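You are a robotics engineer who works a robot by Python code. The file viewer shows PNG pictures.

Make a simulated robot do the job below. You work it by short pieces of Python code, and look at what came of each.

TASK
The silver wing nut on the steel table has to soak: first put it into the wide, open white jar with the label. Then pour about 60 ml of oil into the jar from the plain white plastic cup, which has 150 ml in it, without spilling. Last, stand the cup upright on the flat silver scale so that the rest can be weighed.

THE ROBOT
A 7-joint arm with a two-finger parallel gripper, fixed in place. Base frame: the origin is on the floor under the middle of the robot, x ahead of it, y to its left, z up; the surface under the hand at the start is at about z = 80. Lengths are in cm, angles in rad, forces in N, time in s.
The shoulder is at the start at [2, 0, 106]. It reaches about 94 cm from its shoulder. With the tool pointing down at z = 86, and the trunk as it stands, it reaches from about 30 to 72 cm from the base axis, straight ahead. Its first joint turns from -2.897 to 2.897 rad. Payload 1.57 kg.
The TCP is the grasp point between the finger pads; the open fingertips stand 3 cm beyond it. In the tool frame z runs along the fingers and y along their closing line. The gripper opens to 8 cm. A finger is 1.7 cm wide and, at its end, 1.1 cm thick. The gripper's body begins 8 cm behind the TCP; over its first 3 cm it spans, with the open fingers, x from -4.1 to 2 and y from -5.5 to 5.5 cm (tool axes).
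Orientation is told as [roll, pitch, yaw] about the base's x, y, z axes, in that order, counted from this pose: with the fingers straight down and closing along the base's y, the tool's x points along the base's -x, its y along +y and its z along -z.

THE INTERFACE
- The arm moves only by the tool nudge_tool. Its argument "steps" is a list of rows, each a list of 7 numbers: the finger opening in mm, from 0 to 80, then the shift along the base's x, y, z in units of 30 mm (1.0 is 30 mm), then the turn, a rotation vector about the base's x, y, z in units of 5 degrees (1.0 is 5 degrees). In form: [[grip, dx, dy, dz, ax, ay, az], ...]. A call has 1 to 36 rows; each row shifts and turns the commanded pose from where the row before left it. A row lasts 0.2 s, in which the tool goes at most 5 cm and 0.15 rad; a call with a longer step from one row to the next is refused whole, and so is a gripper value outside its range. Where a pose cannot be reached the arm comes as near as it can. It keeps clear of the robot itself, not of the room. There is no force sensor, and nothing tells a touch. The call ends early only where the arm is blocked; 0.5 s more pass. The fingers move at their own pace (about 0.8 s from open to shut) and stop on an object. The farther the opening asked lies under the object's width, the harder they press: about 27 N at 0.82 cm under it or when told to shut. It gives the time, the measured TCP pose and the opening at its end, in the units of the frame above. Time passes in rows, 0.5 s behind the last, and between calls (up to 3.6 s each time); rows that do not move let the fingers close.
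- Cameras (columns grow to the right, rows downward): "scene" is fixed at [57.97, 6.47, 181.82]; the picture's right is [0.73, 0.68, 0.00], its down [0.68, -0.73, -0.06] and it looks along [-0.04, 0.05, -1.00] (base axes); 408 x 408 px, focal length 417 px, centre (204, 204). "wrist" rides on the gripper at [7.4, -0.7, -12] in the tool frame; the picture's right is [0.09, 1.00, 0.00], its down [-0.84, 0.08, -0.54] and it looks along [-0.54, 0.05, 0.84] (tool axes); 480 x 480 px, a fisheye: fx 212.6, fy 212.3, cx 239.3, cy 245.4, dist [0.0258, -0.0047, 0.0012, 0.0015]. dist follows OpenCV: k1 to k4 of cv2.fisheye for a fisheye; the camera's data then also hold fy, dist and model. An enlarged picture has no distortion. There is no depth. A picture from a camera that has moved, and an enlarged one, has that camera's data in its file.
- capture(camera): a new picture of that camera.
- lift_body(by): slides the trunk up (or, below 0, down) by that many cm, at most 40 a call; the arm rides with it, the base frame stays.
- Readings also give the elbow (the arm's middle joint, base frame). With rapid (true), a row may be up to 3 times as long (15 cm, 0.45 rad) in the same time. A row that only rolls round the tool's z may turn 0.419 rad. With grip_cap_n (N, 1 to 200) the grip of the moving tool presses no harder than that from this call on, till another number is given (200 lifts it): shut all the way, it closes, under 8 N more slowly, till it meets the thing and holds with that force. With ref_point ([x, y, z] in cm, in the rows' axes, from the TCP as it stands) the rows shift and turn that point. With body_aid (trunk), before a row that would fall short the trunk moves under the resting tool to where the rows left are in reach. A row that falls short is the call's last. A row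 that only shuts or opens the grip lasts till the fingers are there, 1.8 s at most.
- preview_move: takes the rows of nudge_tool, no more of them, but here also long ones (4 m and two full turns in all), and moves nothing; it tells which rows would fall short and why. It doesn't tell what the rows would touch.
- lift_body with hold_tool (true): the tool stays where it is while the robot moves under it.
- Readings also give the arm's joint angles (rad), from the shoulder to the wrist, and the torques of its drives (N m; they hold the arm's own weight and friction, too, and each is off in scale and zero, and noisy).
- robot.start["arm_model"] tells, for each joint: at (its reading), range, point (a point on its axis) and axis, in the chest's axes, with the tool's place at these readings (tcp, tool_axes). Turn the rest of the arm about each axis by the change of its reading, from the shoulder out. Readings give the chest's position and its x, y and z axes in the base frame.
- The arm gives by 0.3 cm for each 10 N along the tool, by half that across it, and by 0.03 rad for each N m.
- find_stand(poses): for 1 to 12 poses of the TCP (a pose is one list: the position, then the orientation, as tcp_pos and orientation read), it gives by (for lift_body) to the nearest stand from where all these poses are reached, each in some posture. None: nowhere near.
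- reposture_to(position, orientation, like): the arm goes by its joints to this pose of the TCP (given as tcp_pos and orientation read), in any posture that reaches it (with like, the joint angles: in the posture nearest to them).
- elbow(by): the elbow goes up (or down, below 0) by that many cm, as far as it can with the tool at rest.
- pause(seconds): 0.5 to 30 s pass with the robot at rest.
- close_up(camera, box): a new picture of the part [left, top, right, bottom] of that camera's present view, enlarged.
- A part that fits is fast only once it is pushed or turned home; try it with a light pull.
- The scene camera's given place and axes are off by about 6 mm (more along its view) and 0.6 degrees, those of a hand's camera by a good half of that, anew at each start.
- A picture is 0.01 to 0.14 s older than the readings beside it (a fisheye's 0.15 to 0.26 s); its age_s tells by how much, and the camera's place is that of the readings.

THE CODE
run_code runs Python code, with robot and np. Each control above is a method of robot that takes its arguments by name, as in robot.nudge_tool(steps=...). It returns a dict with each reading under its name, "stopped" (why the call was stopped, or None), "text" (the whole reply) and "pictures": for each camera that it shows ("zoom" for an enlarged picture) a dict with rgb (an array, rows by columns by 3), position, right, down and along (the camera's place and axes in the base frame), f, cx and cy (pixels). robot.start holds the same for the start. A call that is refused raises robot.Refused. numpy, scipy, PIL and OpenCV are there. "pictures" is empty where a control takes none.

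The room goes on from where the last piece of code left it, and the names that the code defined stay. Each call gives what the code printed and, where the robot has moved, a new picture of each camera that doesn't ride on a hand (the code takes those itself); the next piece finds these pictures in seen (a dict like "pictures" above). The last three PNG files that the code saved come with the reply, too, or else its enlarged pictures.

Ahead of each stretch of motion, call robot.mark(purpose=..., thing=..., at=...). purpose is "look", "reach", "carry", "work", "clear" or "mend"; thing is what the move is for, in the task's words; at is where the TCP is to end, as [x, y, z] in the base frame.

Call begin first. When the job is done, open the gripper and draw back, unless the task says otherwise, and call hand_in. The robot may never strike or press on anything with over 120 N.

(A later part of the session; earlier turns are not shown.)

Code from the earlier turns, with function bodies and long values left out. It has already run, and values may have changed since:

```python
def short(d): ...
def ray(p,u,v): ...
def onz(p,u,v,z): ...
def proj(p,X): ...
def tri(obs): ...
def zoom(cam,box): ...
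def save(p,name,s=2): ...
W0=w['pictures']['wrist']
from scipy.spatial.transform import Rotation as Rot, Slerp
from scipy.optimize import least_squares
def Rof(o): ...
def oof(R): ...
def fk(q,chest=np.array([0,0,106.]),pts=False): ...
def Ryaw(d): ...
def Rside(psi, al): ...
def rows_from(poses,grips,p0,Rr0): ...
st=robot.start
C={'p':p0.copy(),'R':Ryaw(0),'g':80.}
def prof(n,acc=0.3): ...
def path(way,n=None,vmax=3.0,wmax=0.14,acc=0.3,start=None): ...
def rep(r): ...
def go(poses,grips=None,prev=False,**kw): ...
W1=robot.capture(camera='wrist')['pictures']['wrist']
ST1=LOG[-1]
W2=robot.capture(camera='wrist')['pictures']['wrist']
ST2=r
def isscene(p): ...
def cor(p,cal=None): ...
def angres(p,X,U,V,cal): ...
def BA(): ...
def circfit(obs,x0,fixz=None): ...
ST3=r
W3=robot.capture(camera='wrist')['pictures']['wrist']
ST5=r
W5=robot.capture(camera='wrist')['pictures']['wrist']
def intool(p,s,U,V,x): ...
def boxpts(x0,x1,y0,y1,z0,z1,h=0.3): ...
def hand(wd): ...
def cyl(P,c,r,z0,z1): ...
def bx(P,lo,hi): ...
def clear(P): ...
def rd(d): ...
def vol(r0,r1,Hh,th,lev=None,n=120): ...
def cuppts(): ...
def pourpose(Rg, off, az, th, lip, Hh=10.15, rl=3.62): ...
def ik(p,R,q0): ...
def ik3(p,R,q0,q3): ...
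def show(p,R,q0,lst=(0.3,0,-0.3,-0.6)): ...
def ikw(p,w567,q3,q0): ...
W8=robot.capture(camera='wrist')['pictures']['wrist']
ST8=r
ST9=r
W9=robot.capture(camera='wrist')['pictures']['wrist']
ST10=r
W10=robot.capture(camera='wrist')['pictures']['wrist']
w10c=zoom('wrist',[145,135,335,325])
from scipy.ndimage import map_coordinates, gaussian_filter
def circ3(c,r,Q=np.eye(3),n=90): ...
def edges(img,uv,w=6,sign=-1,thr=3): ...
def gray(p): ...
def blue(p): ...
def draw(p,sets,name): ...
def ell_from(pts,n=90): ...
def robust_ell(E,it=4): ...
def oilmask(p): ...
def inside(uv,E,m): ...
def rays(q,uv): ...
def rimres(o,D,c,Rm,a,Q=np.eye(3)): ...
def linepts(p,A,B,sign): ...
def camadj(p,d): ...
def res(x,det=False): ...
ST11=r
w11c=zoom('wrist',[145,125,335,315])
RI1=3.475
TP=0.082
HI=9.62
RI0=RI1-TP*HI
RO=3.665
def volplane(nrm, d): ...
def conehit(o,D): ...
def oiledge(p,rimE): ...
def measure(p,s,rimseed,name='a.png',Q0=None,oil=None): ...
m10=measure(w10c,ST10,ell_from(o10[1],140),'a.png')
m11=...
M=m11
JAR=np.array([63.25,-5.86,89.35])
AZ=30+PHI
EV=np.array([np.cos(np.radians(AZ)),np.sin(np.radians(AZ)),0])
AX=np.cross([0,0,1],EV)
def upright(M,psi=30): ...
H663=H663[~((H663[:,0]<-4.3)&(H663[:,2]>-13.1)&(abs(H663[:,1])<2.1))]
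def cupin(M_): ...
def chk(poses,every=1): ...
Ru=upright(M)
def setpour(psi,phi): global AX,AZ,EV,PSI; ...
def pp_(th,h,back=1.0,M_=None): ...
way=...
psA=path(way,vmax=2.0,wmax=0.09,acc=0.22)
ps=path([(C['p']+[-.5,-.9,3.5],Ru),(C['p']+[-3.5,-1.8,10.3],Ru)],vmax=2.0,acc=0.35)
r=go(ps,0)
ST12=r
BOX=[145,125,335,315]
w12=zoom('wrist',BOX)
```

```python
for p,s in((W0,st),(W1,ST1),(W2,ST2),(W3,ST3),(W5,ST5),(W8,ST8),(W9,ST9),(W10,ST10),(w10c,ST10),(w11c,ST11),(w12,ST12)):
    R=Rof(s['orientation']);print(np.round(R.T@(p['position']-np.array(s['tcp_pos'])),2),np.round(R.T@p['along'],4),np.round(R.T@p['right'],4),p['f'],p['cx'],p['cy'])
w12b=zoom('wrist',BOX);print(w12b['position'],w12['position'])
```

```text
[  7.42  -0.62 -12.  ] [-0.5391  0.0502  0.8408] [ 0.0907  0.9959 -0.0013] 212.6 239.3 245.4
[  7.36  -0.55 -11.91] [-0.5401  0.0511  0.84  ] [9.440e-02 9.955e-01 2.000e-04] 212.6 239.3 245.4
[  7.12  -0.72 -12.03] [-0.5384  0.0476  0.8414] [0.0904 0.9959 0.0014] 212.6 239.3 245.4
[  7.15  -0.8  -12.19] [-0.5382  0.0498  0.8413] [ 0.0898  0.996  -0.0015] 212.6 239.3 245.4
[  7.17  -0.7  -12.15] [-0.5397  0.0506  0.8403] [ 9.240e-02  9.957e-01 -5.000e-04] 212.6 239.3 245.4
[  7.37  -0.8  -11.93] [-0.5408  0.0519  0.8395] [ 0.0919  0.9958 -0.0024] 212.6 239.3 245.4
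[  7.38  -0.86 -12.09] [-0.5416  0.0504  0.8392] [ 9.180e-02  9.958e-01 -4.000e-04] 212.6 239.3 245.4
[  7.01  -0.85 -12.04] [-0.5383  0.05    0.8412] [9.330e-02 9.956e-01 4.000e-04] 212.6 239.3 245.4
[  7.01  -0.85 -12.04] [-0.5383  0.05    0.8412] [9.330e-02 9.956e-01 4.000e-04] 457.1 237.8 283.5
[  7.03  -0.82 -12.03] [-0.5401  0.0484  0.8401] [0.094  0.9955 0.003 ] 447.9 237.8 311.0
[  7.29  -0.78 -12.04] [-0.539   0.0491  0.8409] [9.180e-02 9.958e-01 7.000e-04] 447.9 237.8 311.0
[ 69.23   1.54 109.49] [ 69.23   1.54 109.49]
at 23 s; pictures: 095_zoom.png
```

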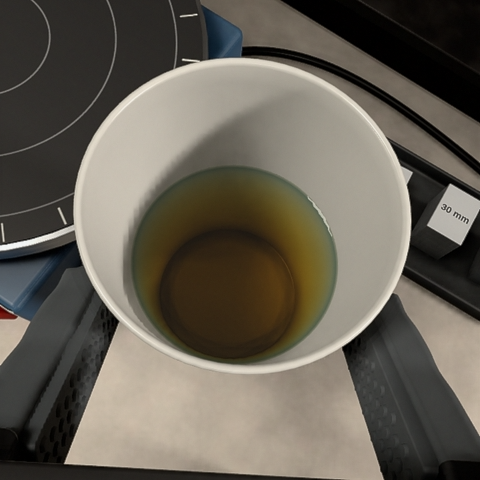

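```python
prs=[(W0,st),(W1,ST1),(W2,ST2),(W3,ST3),(W5,ST5),(W8,ST8),(W9,ST9),(W10,ST10),(w11c,ST11),(w12,ST12)]
MT={k:np.mean([Rof(s['orientation']).T@(p[k]-(np.array(s['tcp_pos']) if k=='position' else 0)) for p,s in prs],0) for k in('position','right','down','along')}
def fix(p,s):
    q=dict(p);R=Rof(s['orientation'])
    for k in MT: q[k]=R@MT[k]+(np.array(s['tcp_pos']) if k=='position' else 0)
    return q
m11=measure(fix(w11c,ST11),ST11,ell_from(m11['E']*2,140),'t.png');M=m12=measure(fix(w12,ST12),ST12,ell_from(m11['E']*2,140),'t.png')
way=[(np.array([63.5,-0.3,97.1]),upright(M,27)),pp_(15,10.3,2.4),pp_(32,7.4,1.4),pp_(45,5.1)]
ps=path(way,vmax=2.0,wmax=0.09,acc=0.25);chk(ps,2)
r=go(ps,0);ST13=r
W13=robot.capture(camera='wrist')['pictures']['wrist'];save(W13,'b.png')
w13=fix(zoom('wrist',BOX),r);m13=measure(w13,r,ell_from(m12['E']*2,140),'a.png')
z13=zoom('scene',[120,220,240,340]);save(z13,'c.png')
```

```text
rim in tool [ 3.8  -0.16 -2.65] tilt in hand [-0.21  0.16] axis [0.    0.005 1.   ] tilt 0.31 V 149.5 res [0.002 0.03 ] head over lip -4.01 rim world [76.62  4.83 90.15]
rim in tool [ 3.8  -0.15 -2.65] tilt in hand [0.04 0.43] axis [0.006 0.002 1.   ] tilt 0.38 V 150.8 res [0.002 0.051] head over lip -3.97 rim world [ 73.16   3.06 100.38]
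0 [72.3  2.4 95.9] tilt 0.3 hand disc 5.6 cup disc 4.7
2 [70.4  2.  96.3] tilt 0.2 hand disc 6.8 cup jar 5.1
4 [67.4  1.1 96.8] tilt 0.1 hand jar 6.7 cup jar 3.1
6 [64.2 -0.  97.1] tilt 0.0 hand jar 5.2 cup jar 2.2
8 [60.6 -1.6 97. ] tilt 4.8 hand jar 4.5 cup jar 1.9
10 [56.9 -3.4 96.6] tilt 10.9 hand jar 3.7 cup jar 1.5
12 [56.  -4.  96.1] tilt 18.0 hand jar 3.1 cup jar 2.3
14 [56.1 -4.  95.4] tilt 26.8 hand jar 2.3 cup jar 2.5
16 [56.3 -4.  94.8] tilt 35.6 hand jar 1.3 cup jar 2.4
18 [56.3 -4.1 94.3] tilt 42.4 hand jar 1.1 cup jar 2.1
20 [56.4 -4.1 94.1] tilt 45.0 hand jar 1.2 cup jar 2.0
{'clock': 27.7, 'tcp_pos': [56.2, -4.07, 94.11], 'orientation': [-0.527, 0.157, -2.959], 'width': 6.63, 'stopped': None} [0.155, 0.695, -0.19, 1.538, -2.423, -1.173, -0.913] [0.08, -0.02, 106.14]
err [-0.16  0.    0.03] [ 0.04 -0.18  0.13] 21
rim in tool [ 3.75 -0.15 -2.64] tilt in hand [ 0.63 -0.3 ] axis [ 0.652 -0.251  0.716] tilt 44.3 V 143.2 res [0.009 0.028] head over lip -0.69 rim world [59.7  -4.65 97.02]
at 28 s; pictures: scene, b.png, a.png, c.png
```

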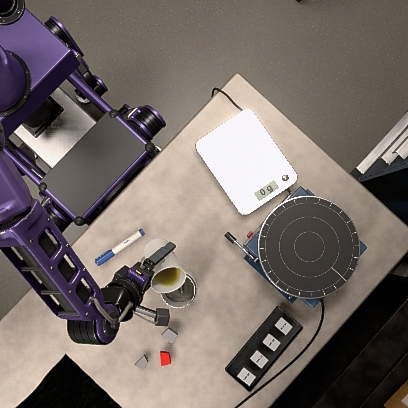

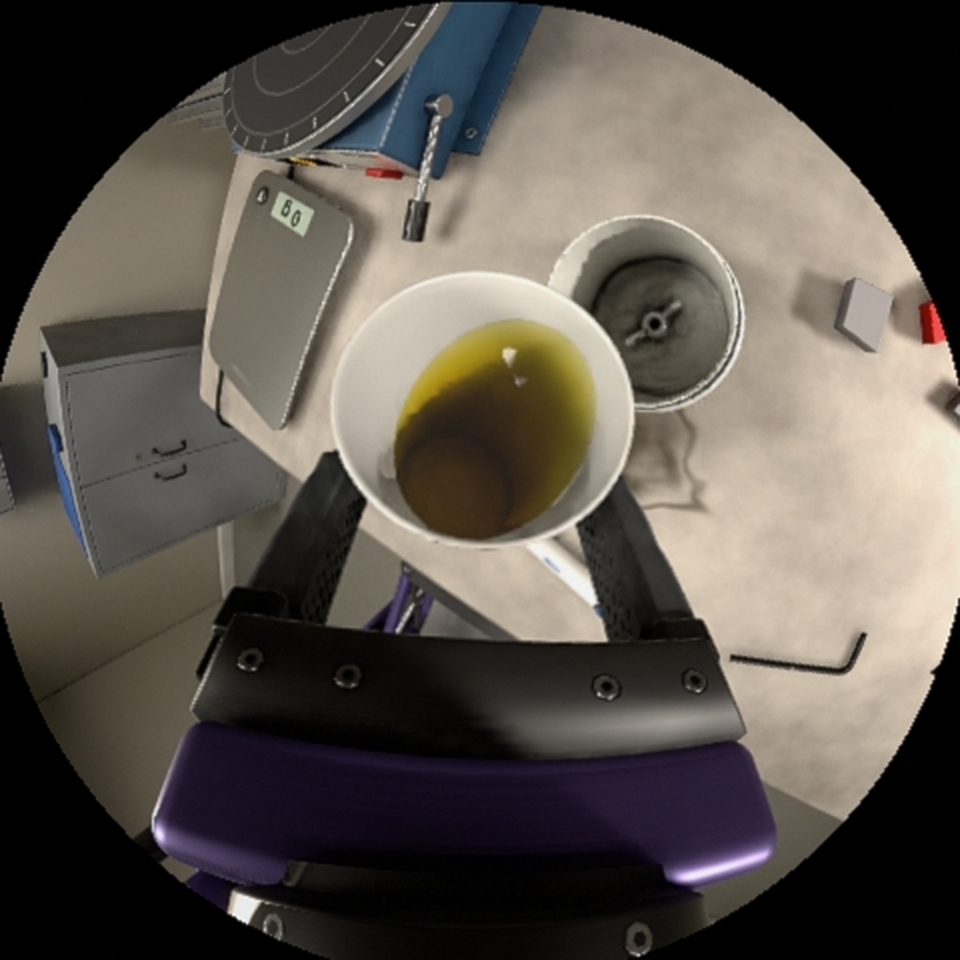

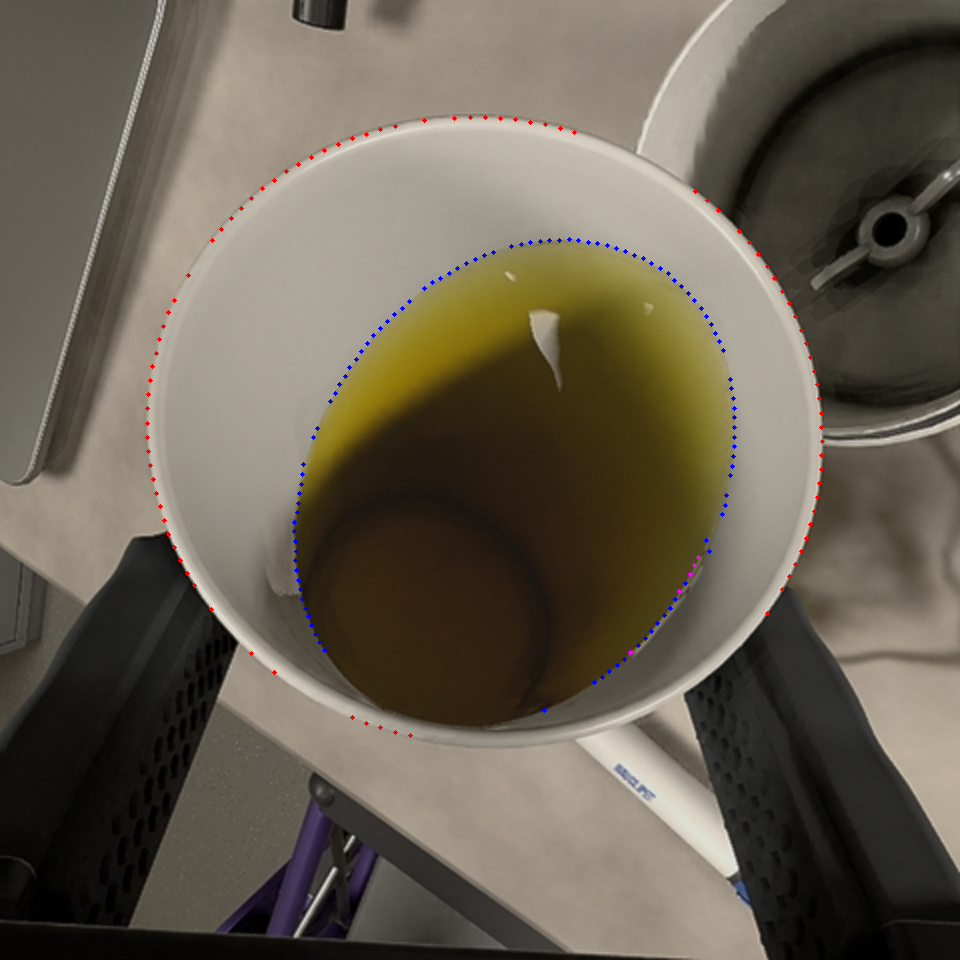

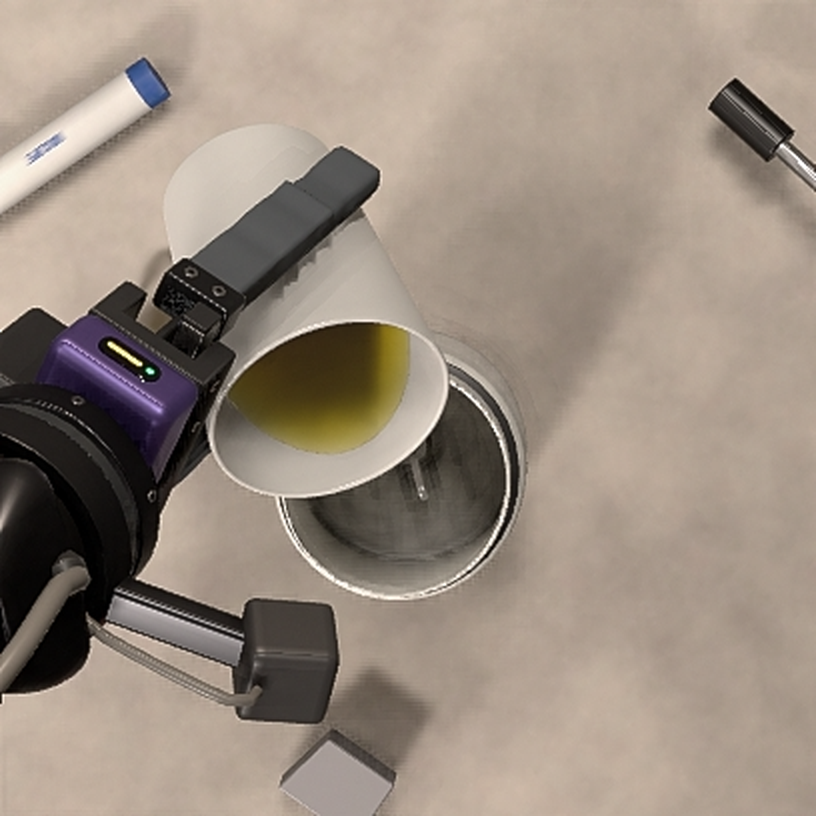

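```python
MC=dict(c=(m11['c']+m12['c'])/2,Q=Rot.from_matrix(np.array([m10['Q'],m11['Q'],m12['Q']])).mean().as_matrix(),E=m11['E']);M=MC
def gauge(p,s,name='a.png',Vguess=None,w=7):
    q=cor(fix(p,s));R=Rof(s['orientation']);t=np.array(s['tcp_pos']);Qw=R@MC['Q'];cw=t+R@MC['c'];nr=Qw[2];oc=Qw.T@(q['position']-cw)
    def curve(nr,d,n=160):
        a=np.linspace(0,2*np.pi,n,endpoint=False);k=nr[0]*np.cos(a)+nr[1]*np.sin(a);z=(d-k*RI1)/(nr[2]+k*TP);r_=RI1+TP*z
        return np.c_[r_*np.cos(a),r_*np.sin(a),z]
    from scipy.optimize import brentq
    dof=lambda V:brentq(lambda d:volplane(nr,d)-V,-12,5)
    a=gaussian_filter(p['rgb'].astype(float),(.8,.8,0));yel=((a[...,0]+a[...,1])/2-a[...,2])/(a.sum(2)/3+5)*100
    Pc=curve(nr,dof(Vguess));uv=proj(q,Pc@Qw.T+cw)
    E=edges(gaussian_filter(p['rgb'][...,2].astype(float),.8),uv,w=w,sign=1,thr=2);E=E[inside(E,MC['E'],10)]
    Po=conehit(oc,rays(q,E)@Qw);ok=Po[:,2]>-HI+.3;Po=Po[ok];E=E[ok]
    s1=least_squares(lambda x:(Po@nr-x[0])/.05,[dof(Vguess)],loss='cauchy');d1=s1.x[0]
    def nn(x): v=nr+np.r_[x[1],x[2],0];return v/np.linalg.norm(v)
    s2=least_squares(lambda x:(Po@nn(x)-x[0])/.05,[d1,0,0],loss='cauchy')
    print('tilt',round(np.degrees(np.arccos(nr[2])),2),'V level',round(volplane(nr,d1),1),'head',round(d1+RI1*np.hypot(*nr[:2]),3),'res',round(np.median(abs(s1.fun))*.05,3),'| V free',round(volplane(nn(s2.x),s2.x[0]),1),'tilt',round(np.degrees(np.arccos(nn(s2.x)[2])),2),'res',round(np.median(abs(s2.fun))*.05,3),'| V at lip',round(vol(RI0,RI1,HI,np.arccos(nr[2])),1))
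    draw(p,[(proj(q,circ3(cw,RO,Qw,40)),(255,0,0)),(uv[::4],(0,255,0)),(E,(0,0,255))],name)
    return volplane(nr,d1)
w13b=zoom('wrist',BOX);gauge(w13,ST13,'t.png',150);gauge(w13b,ST13,'a.png',150);gauge(w11c,ST11,'t.png',150);gauge(w12,ST12,'t.png',150)
def lipof(s):
    R=Rof(s['orientation']);Qw=R@MC['Q'];P=circ3(np.array(s['tcp_pos'])+R@MC['c'],3.6,Qw,720);return P[P[:,2].argmin()]
print('lip',lipof(ST13))
w13j=fix(zoom('wrist',[265,100,385,220]),ST13)
print('jar scene',circfit([(z13,[(405,598),(511,480),(278,500),(470,384)])],[63,-6,89,3.7],89.35))
print('jar wrist',circfit([(fix(W13,ST13),[(640,216),(734,315),(655,408),(560,262),(710,385)])],[63,-6,89,3.7],89.35))
print('lip scene',onz(cor(z13),365/2,483/2,lipof(ST13)[2]));save(w13b,'b.png')
```

```text
tilt 44.66 V level 143.2 head -0.659 res 0.063 | V free 140.0 tilt 44.47 res 0.03 | V at lip 172.5
tilt 44.66 V level 143.1 head -0.663 res 0.061 | V free 140.0 tilt 44.56 res 0.032 | V at lip 172.5
tilt 0.18 V level 149.2 head -4.032 res 0.042 | V free 149.7 tilt 1.21 res 0.02 | V at lip 288.4
tilt 0.29 V level 150.5 head -3.98 res 0.053 | V free 149.1 tilt 2.17 res 0.02 | V at lip 288.4
lip [62.15507512 -5.50101583 94.51349244]
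jar scene (array([63.18, -5.81, 89.  ,  3.82]), array([ 0.03, -0.05, -0.02,  0.03]))
jar wrist (array([ 62.89,  -5.86, -20.27,   3.68]), array([ 0.07, -0.1 , -0.02, -0.04,  0.09]))
lip scene [62.36224796 -5.84400533 94.51349244]
at 28 s; pictures: a.png, t.png, b.png
```

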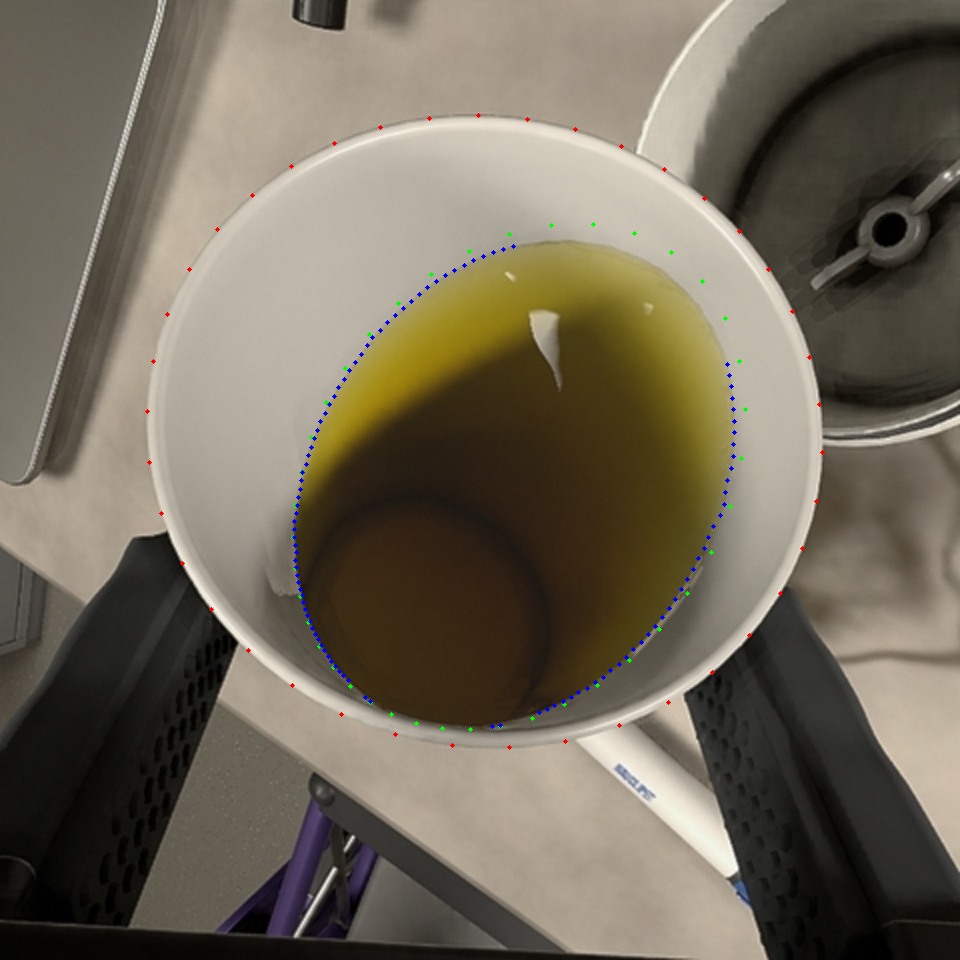

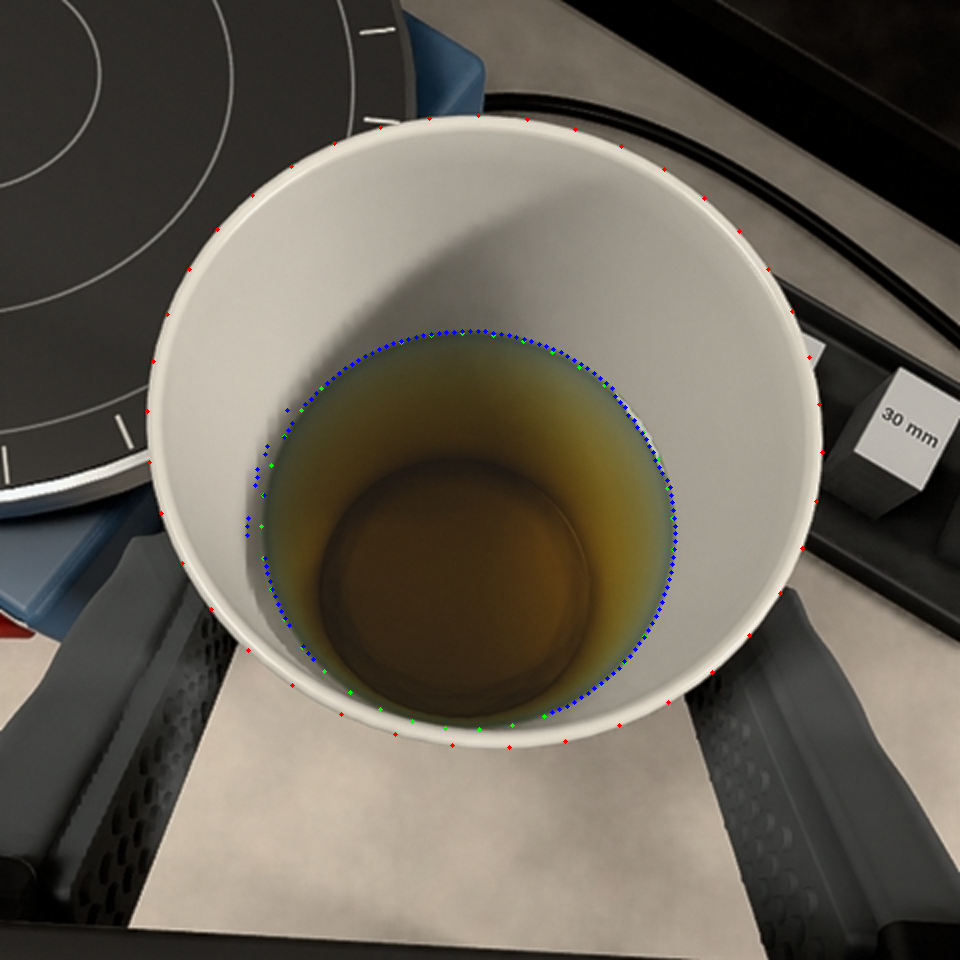

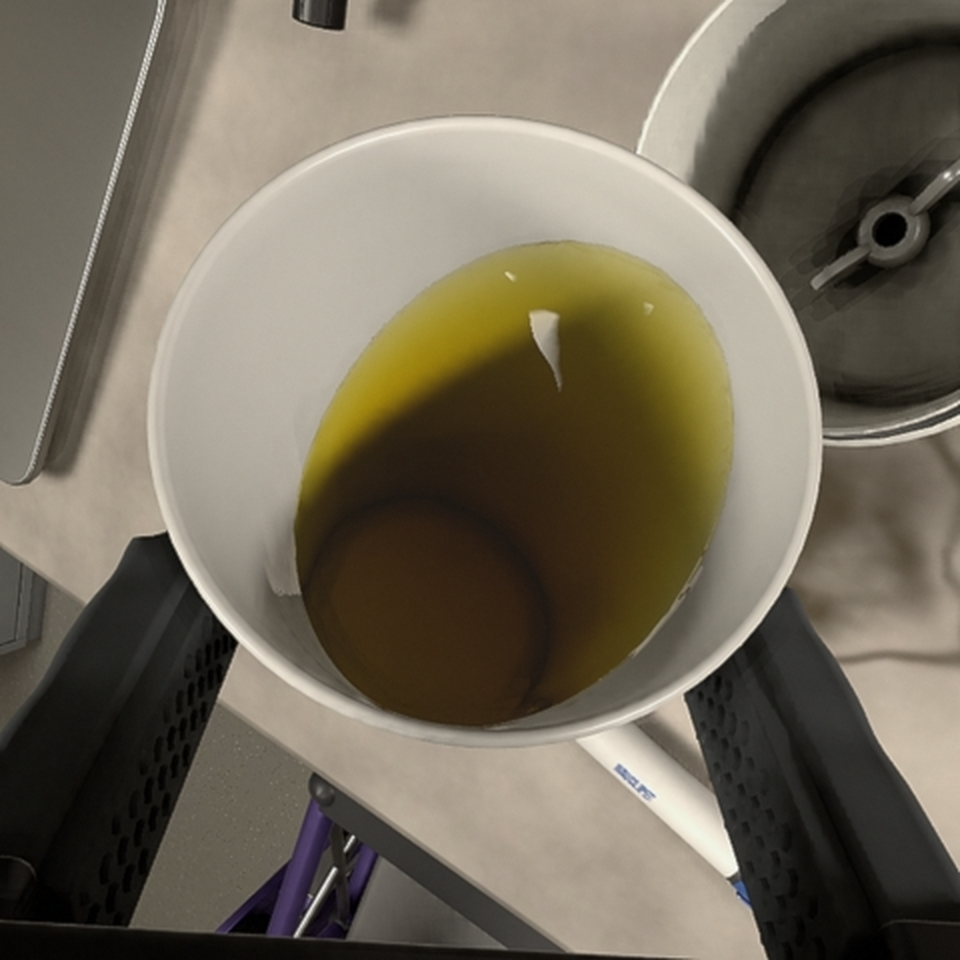

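```python
def oilpts(p,seed,w=5):
    E=edges(gaussian_filter(p['rgb'][...,2].astype(float),.7),ell_from(seed,200),w=w,sign=1,thr=2);E=E[inside(E,MC['E'],12)];return robust_ell(E,3)
O13=oilpts(w13b,[(555,240),(735,425),(297,530),(430,288),(690,300),(690,590),(600,678),(330,660),(340,385)])
O11=robust_ell(m11['O'],3);O10=robust_ell(m10['O'],3)
def cupframe(p,s,m=None):
    m=m or MC;q=cor(fix(p,s));R=Rof(s['orientation']);t=np.array(s['tcp_pos']);Qw=R@m['Q'];cw=t+R@m['c'];return q,Qw,cw
def fitplane(p,s,O,free=False,tp=None):
    q,Qw,cw=cupframe(p,s);o=Qw.T@(q['position']-cw);D=rays(q,O)@Qw;nr=Qw[2]
    def f(x):
        v=nr+(np.r_[x[3],x[4],0] if free else 0);v=v/np.linalg.norm(v);P=o+((x[0]-o@v)/(D@v))[:,None]*D
        return np.r_[(np.hypot(P[:,0],P[:,1])-(x[1]+(x[2] if tp is None else tp)*P[:,2]))/.01,x[3:]*.1,(x[2]-.08)*.1]
    s_=least_squares(f,[-3,3.47,.082,0,0],loss='cauchy');sd=np.sqrt(np.diag(np.linalg.inv(s_.jac.T@s_.jac)));print(np.round(s_.x,3),np.round(sd[:3],3),'axis depth',round(s_.x[0]/nr[2],3),'res',np.median(abs(s_.fun))*.01);return s_.x
fitplane(w13b,ST13,O13);fitplane(w13b,ST13,O13,tp=.082);fitplane(w13b,ST13,O13,True,tp=.082);fitplane(w11c,ST11,O11,tp=.082)
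draw(w13b,[(O13,(0,0,255))],'a.png')
wl=zoom('wrist',[255,135,325,205]);save(wl,'b.png')
```

```text
[-2.973  3.355  0.067  0.     0.   ] [0.01  0.01  0.002] axis depth -4.18 res 0.008832449972441037
[-3.076  3.439  0.08   0.     0.   ] [9.e-03 3.e-03 1.e+01] axis depth -4.325 res 0.016580922706174617
[-3.04   3.424  0.08   0.038 -0.006] [8.e-03 3.e-03 1.e+01] axis depth -4.275 res 0.002638841486621857
[-4.052  3.478  0.08   0.     0.   ] [1.1e-02 5.0e-03 1.0e+01] axis depth -4.052 res 0.008723957610702548
at 28 s; pictures: a.png, b.png
```

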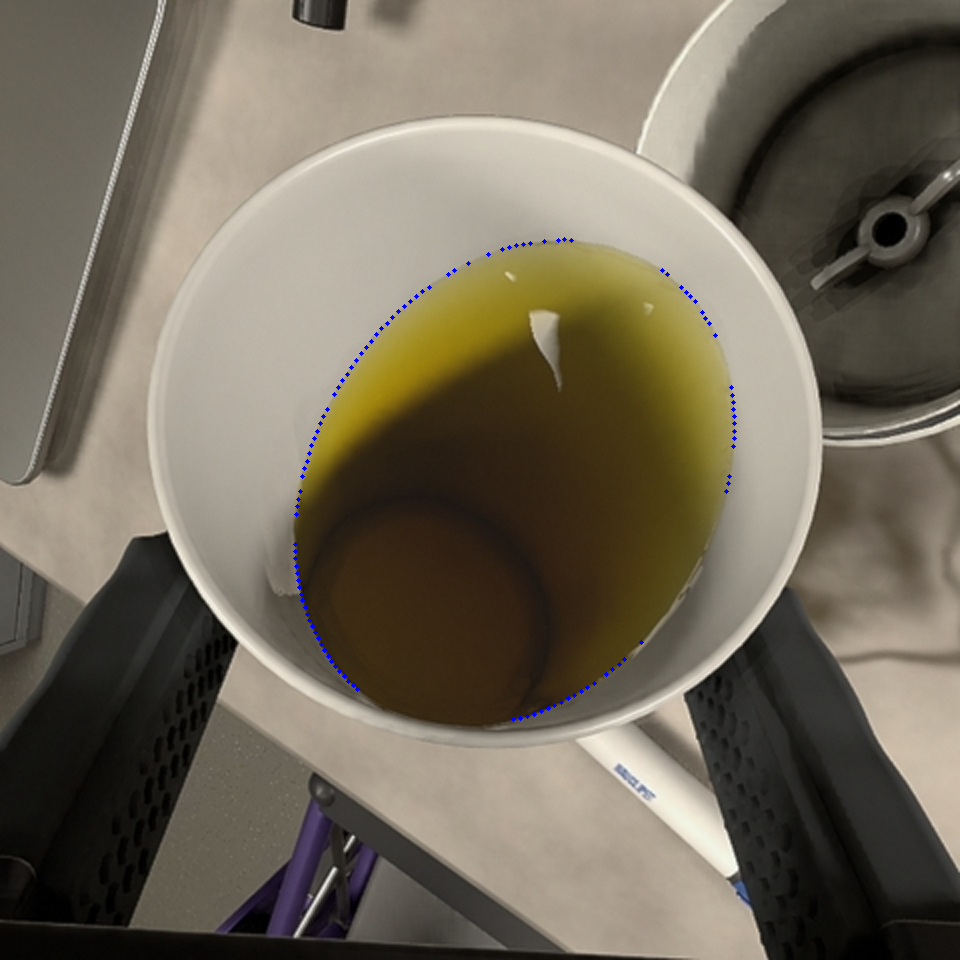

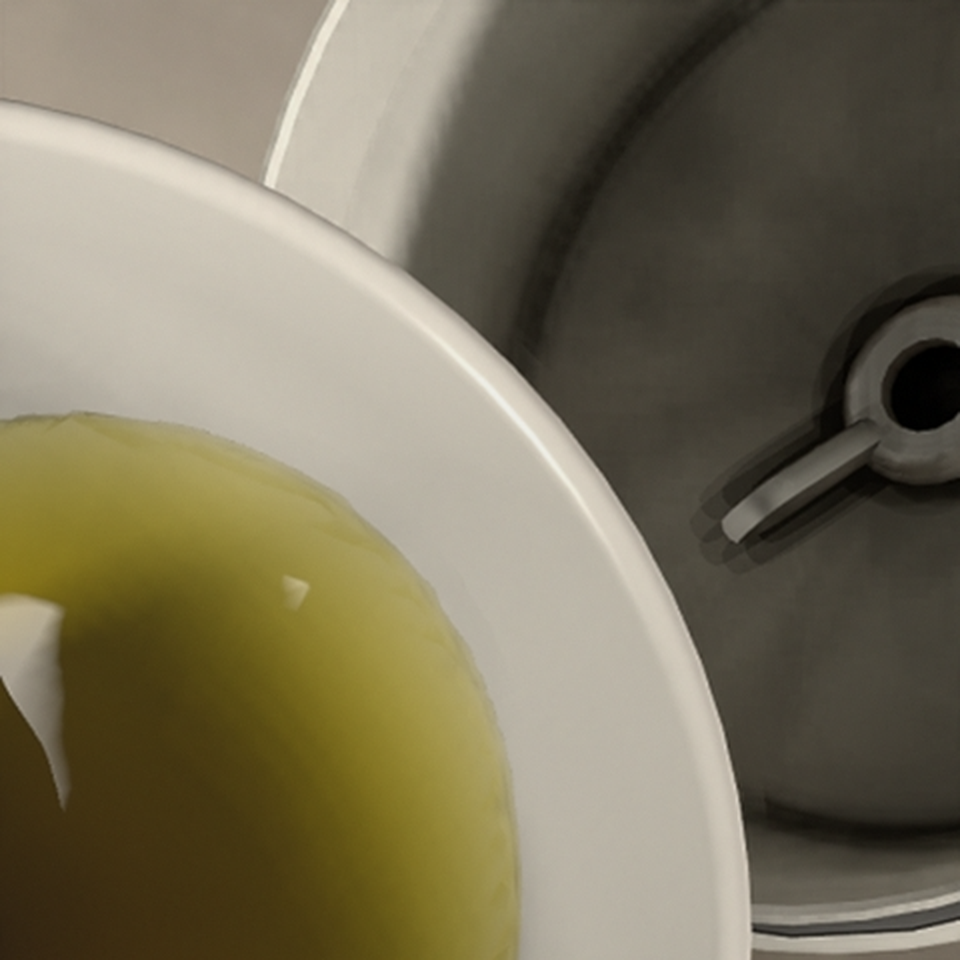

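```python
HI=9.87;RI0=RI1-TP*HI
for th in range(50,68,2): print(th,round(vol(RI0,RI1,HI,np.radians(th)),1),end='; ')
gauge(w13b,ST13,'t.png',146,w=9);V0up=gauge(w11c,ST11,'t.png',155)
JAR=np.array([63.2,-5.86,89.35])
hof=lambda th:np.interp(th,[20,32,45,48,50,54,58,62,66],[9.5,7.4,5.1,4.4,4.0,3.3,2.9,2.6,2.45])
ths=[45.6,46.8,48.3,49.7,50.9,51.9]+list(np.arange(52.8,60.9,.85))+[61.1,61.5]
ps=[pp_(t,hof(t),0.95) for t in ths];chk(ps,3)
robot.mark(purpose='work',thing='pour 60 ml of oil from the cup into the jar',at=[float(v) for v in ps[-1][0]])
r=go(ps,0);ST14=r
W14=robot.capture(camera='wrist')['pictures']['wrist'];save(W14,'b.png')
w14=zoom('wrist',BOX);gauge(w14,r,'a.png',106,w=10)
z14=zoom('scene',[130,235,220,325]);save(z14,'c.png')
```

```text
50 157.4; 52 148.8; 54 139.5; 56 129.6; 58 118.8; 60 107.3; 62 95.7; 64 84.3; 66 73.1; tilt 44.66 V level 147.3 head -0.695 res 0.06 | V free 145.7 tilt 44.48 res 0.032 | V at lip 178.1
tilt 0.18 V level 154.7 head -4.032 res 0.043 | V free 155.2 tilt 1.22 res 0.022 | V at lip 294.0
0 [56.4 -4.1 94. ] tilt 45.6 hand jar 1.2 cup jar 1.9
3 [56.3 -4.1 93.5] tilt 49.7 hand jar 1.3 cup jar 1.6
6 [56.4 -4.1 93.3] tilt 52.8 hand jar 1.3 cup jar 1.3
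9 [56.4 -4.1 93.2] tilt 55.4 hand jar 1.5 cup jar 1.2
12 [56.4 -4.1 93.3] tilt 57.9 hand jar 1.6 cup jar 1.2
15 [56.5 -4.1 93.3] tilt 60.5 hand jar 1.8 cup jar 1.2
17 [56.5 -4.1 93.4] tilt 61.5 hand jar 1.9 cup jar 1.2
{'clock': 32.4, 'tcp_pos': [56.42, -4.01, 93.31], 'orientation': [-0.673, -0.096, -2.965], 'width': 6.61, 'stopped': None} [0.176, 0.878, -0.197, 1.271, -2.459, -1.501, -0.707] [0.07, -0.02, 106.14]
err [-0.07  0.13 -0.06] [-0.01 -0.12  0.06] 18
tilt 61.39 V level 105.4 head 0.11 res 0.062 | V free 104.6 tilt 61.51 res 0.036 | V at lip 99.3
at 36 s; pictures: scene, b.png, a.png, c.png
```

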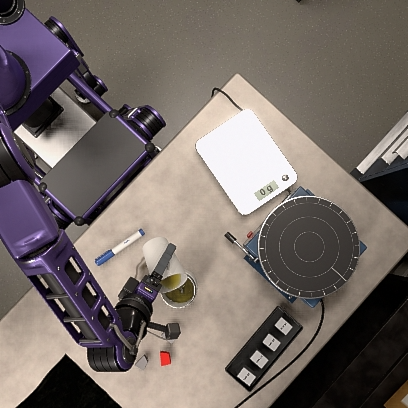

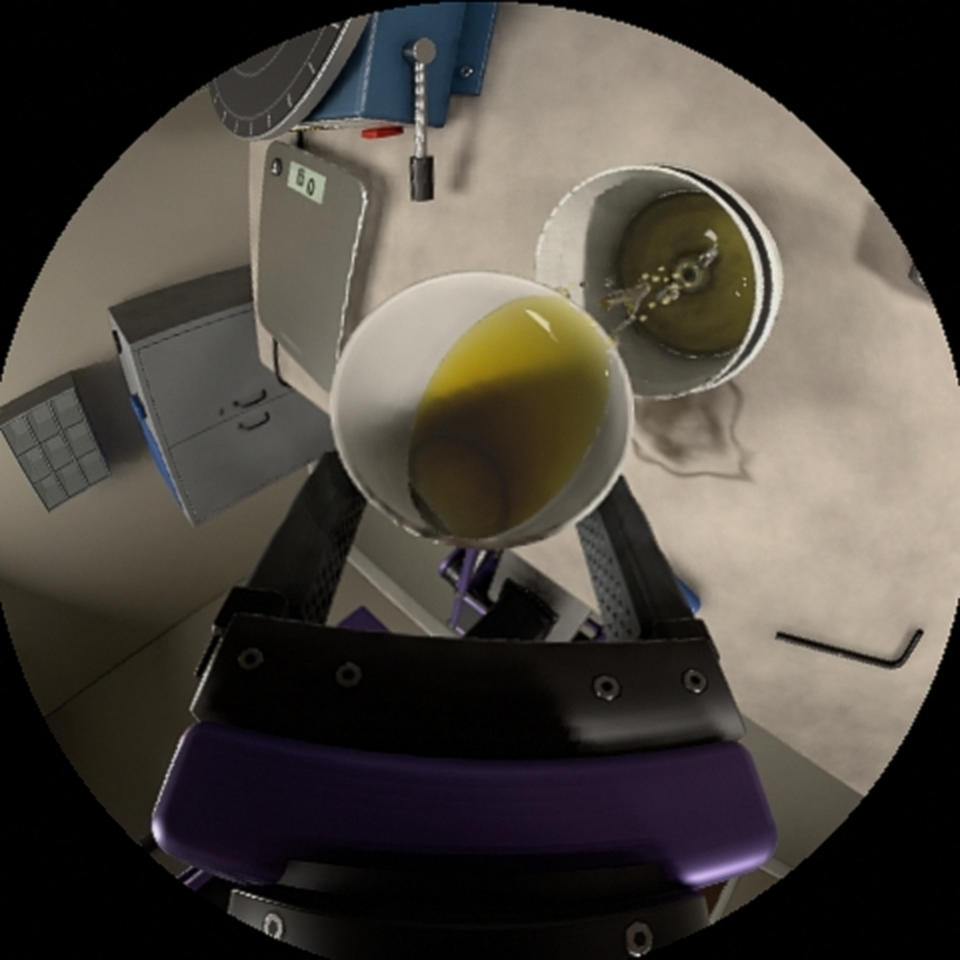

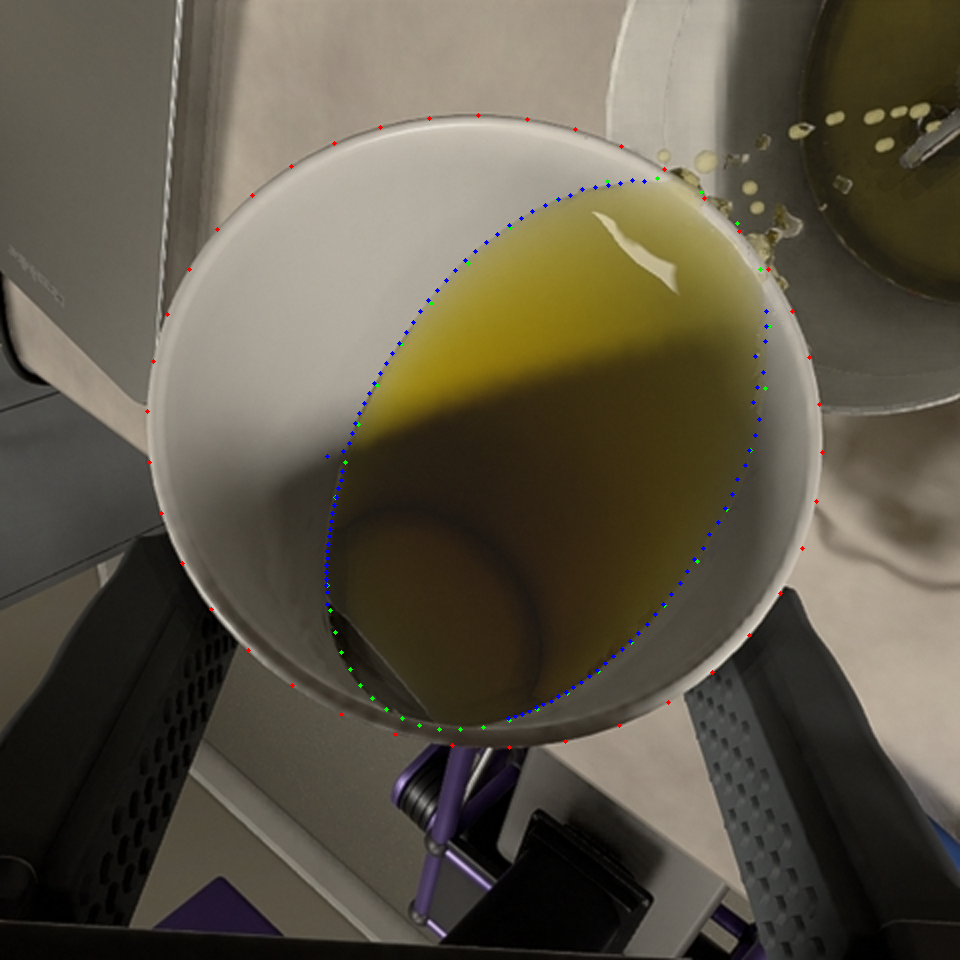

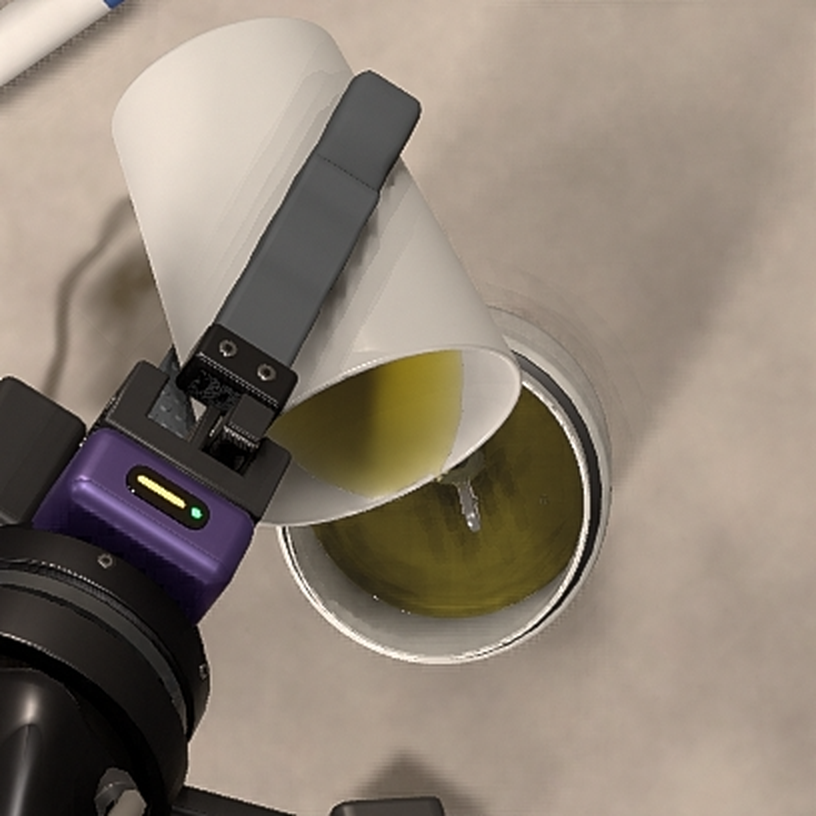

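```python
w15=zoom('wrist',BOX);gauge(w15,ST14,'a.png',102,w=8)
wf=zoom('wrist',[200,235,260,295]);save(wf,'b.png');wj=zoom('wrist',[260,75,400,215]);save(wj,'c.png')
```

```text
tilt 61.39 V level 101.3 head 0.037 res 0.058 | V free 100.3 tilt 61.45 res 0.029 | V at lip 99.3
at 37 s; pictures: a.png, b.png, c.png
```

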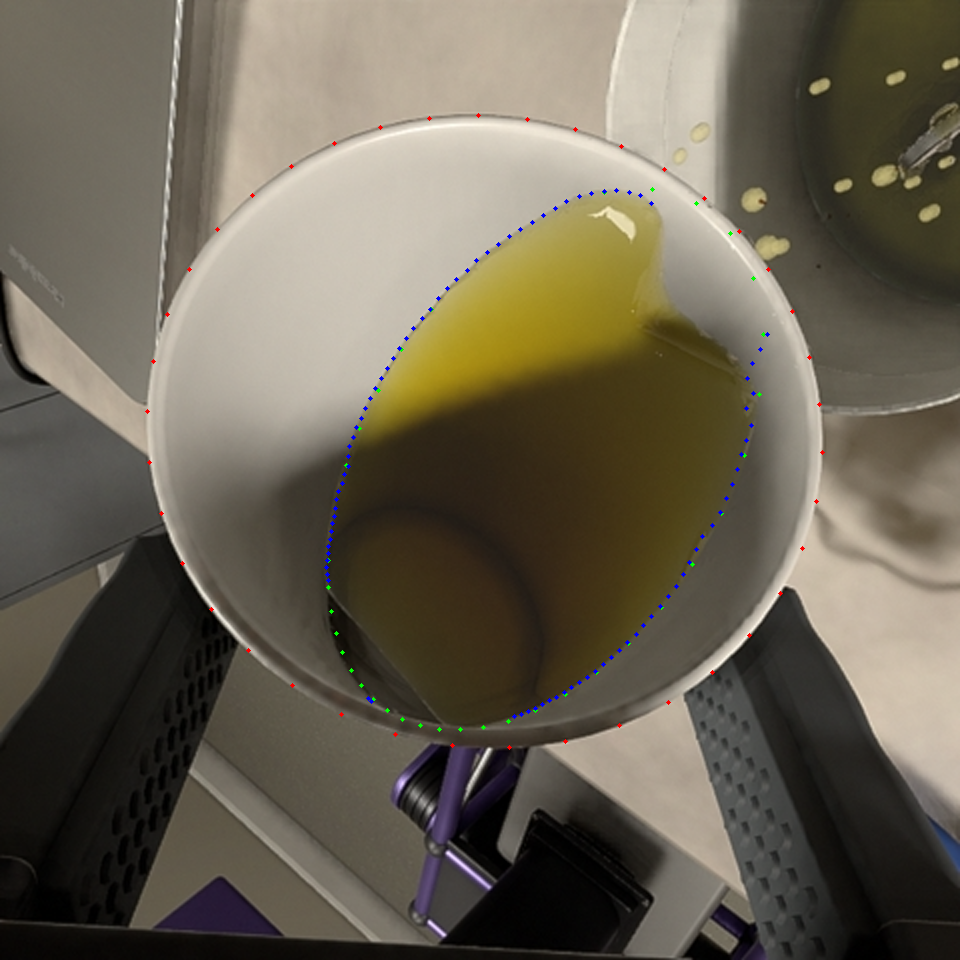

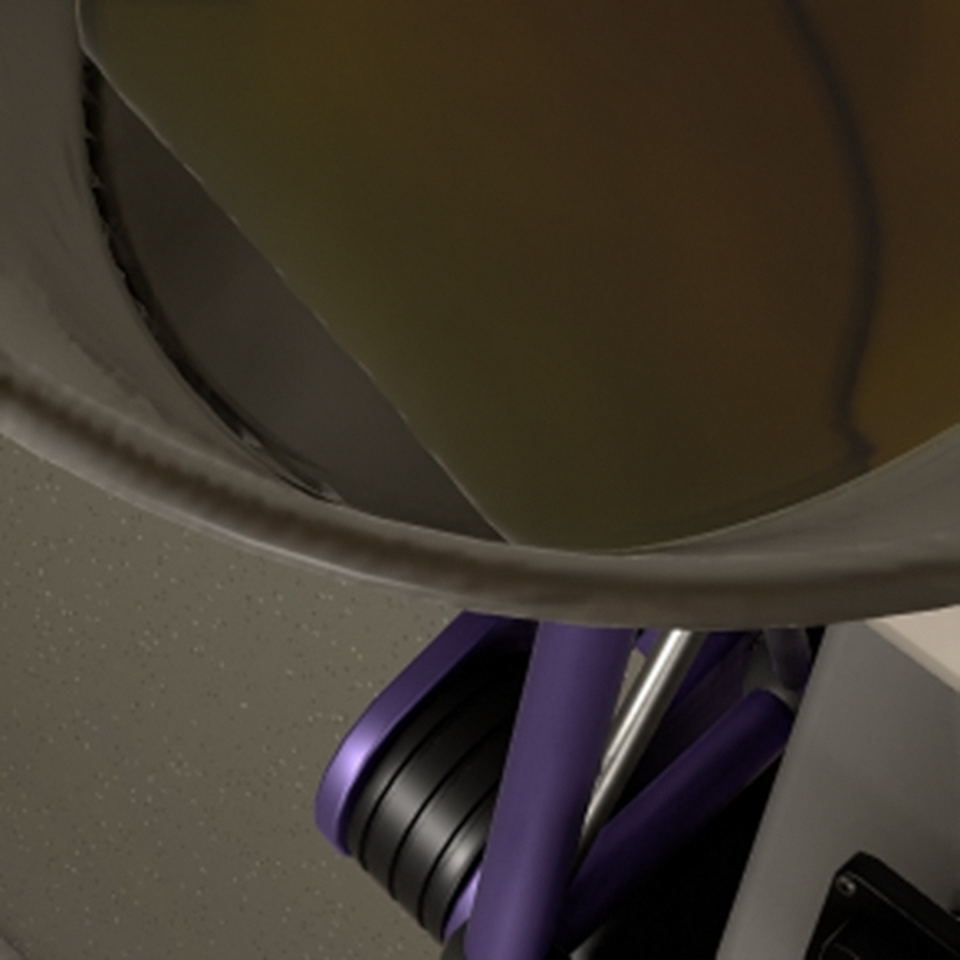

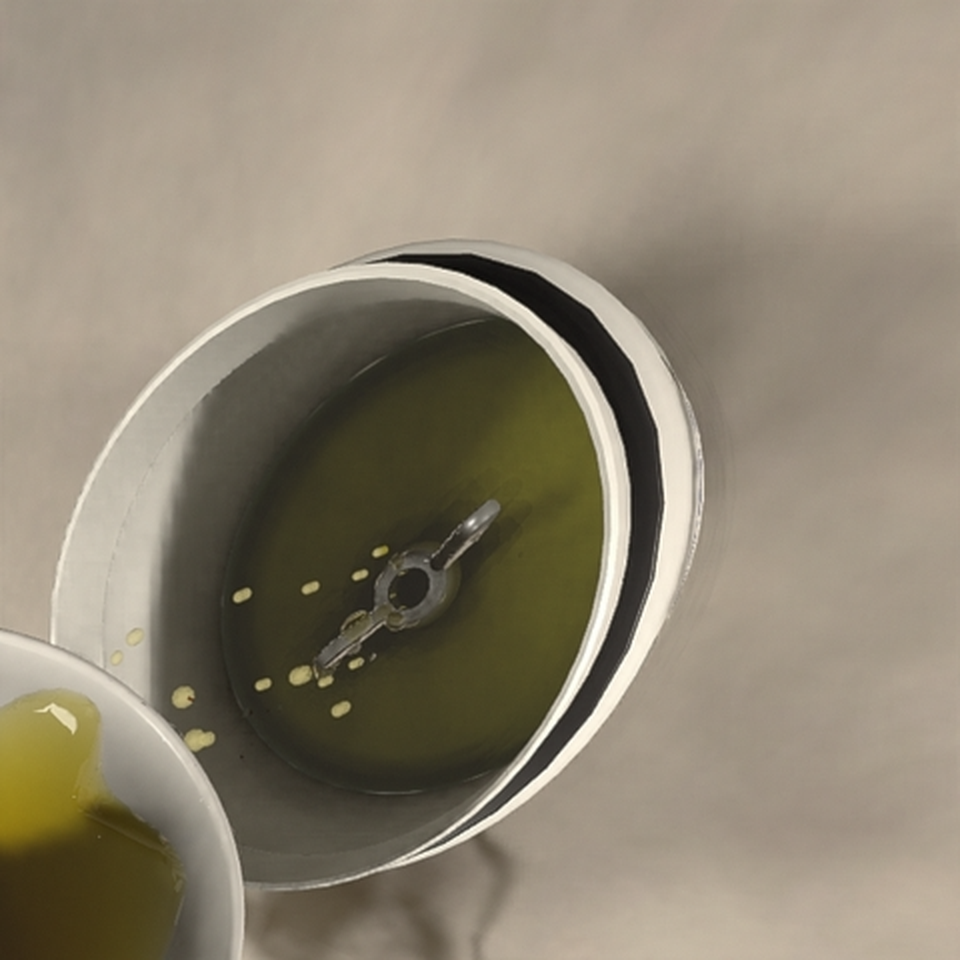

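```python
q,Qw,cw=cupframe(wf,ST14);o=Qw.T@(q['position']-cw);nr=Qw[2];d=0.037-RI1*np.hypot(*nr[:2])
D=rays(q,np.array([(130,105),(280,270),(400,410),(500,532)])/2)@Qw;print('floor depth',(o+((d-o@nr)/(D@nr))[:,None]*D)[:,2])
ps=[pp_(t,hof(t),0.95) for t in (62.1,62.9,63.6,63.9,63.9,63.9)]
r=go(ps,0);ST16=r
for k in range(5):
    w16=zoom('wrist',BOX);V=gauge(w16,ST16,'a.png',90,w=9)
    if V<89.3: break
    robot.pause(seconds=0.5)
print('V',V)
ps=[pp_(t,hof(t)+.1,0.95) for t in (62.5,59.5,56,52.5,49.5,47,45.5,45)]
if V<91:
    r=go(ps,0);ST17=r
    w17=zoom('wrist',BOX);gauge(w17,r,'b.png',89,w=10);wj2=zoom('wrist',[260,95,400,235]);save(wj2,'c.png')
```

```text
floor depth [-9.70992175 -9.66281681 -9.67283471 -9.7124387 ]
{'clock': 38.5, 'tcp_pos': [56.54, -4.09, 93.4], 'orientation': [-0.694, -0.132, -2.964], 'width': 6.61, 'stopped': None} [0.182, 0.901, -0.197, 1.23, -2.459, -1.546, -0.677] [0.08, -0.02, 106.14]
err [-0.01  0.07 -0.1 ] [-0.01 -0.13 -0.02] 6
tilt 63.77 V level 91.3 head 0.105 res 0.053 | V free 92.3 tilt 63.31 res 0.031 | V at lip 85.6
tilt 63.77 V level 86.5 head 0.018 res 0.047 | V free 86.3 tilt 63.78 res 0.035 | V at lip 85.6
V 86.51545864481128
{'clock': 44.4, 'tcp_pos': [56.26, -4.05, 94.14], 'orientation': [-0.524, 0.151, -2.963], 'width': 6.61, 'stopped': None} [0.148, 0.698, -0.202, 1.529, -2.421, -1.183, -0.904] [0.06, -0.02, 106.14]
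err [-0.09  0.04 -0.04] [-0.28 -0.03 -0.1 ] 8
tilt 44.87 V level 89.7 head -2.074 res 0.071 | V free 87.3 tilt 45.38 res 0.031 | V at lip 177.4
at 45 s; pictures: scene, a.png, b.png, c.png
```

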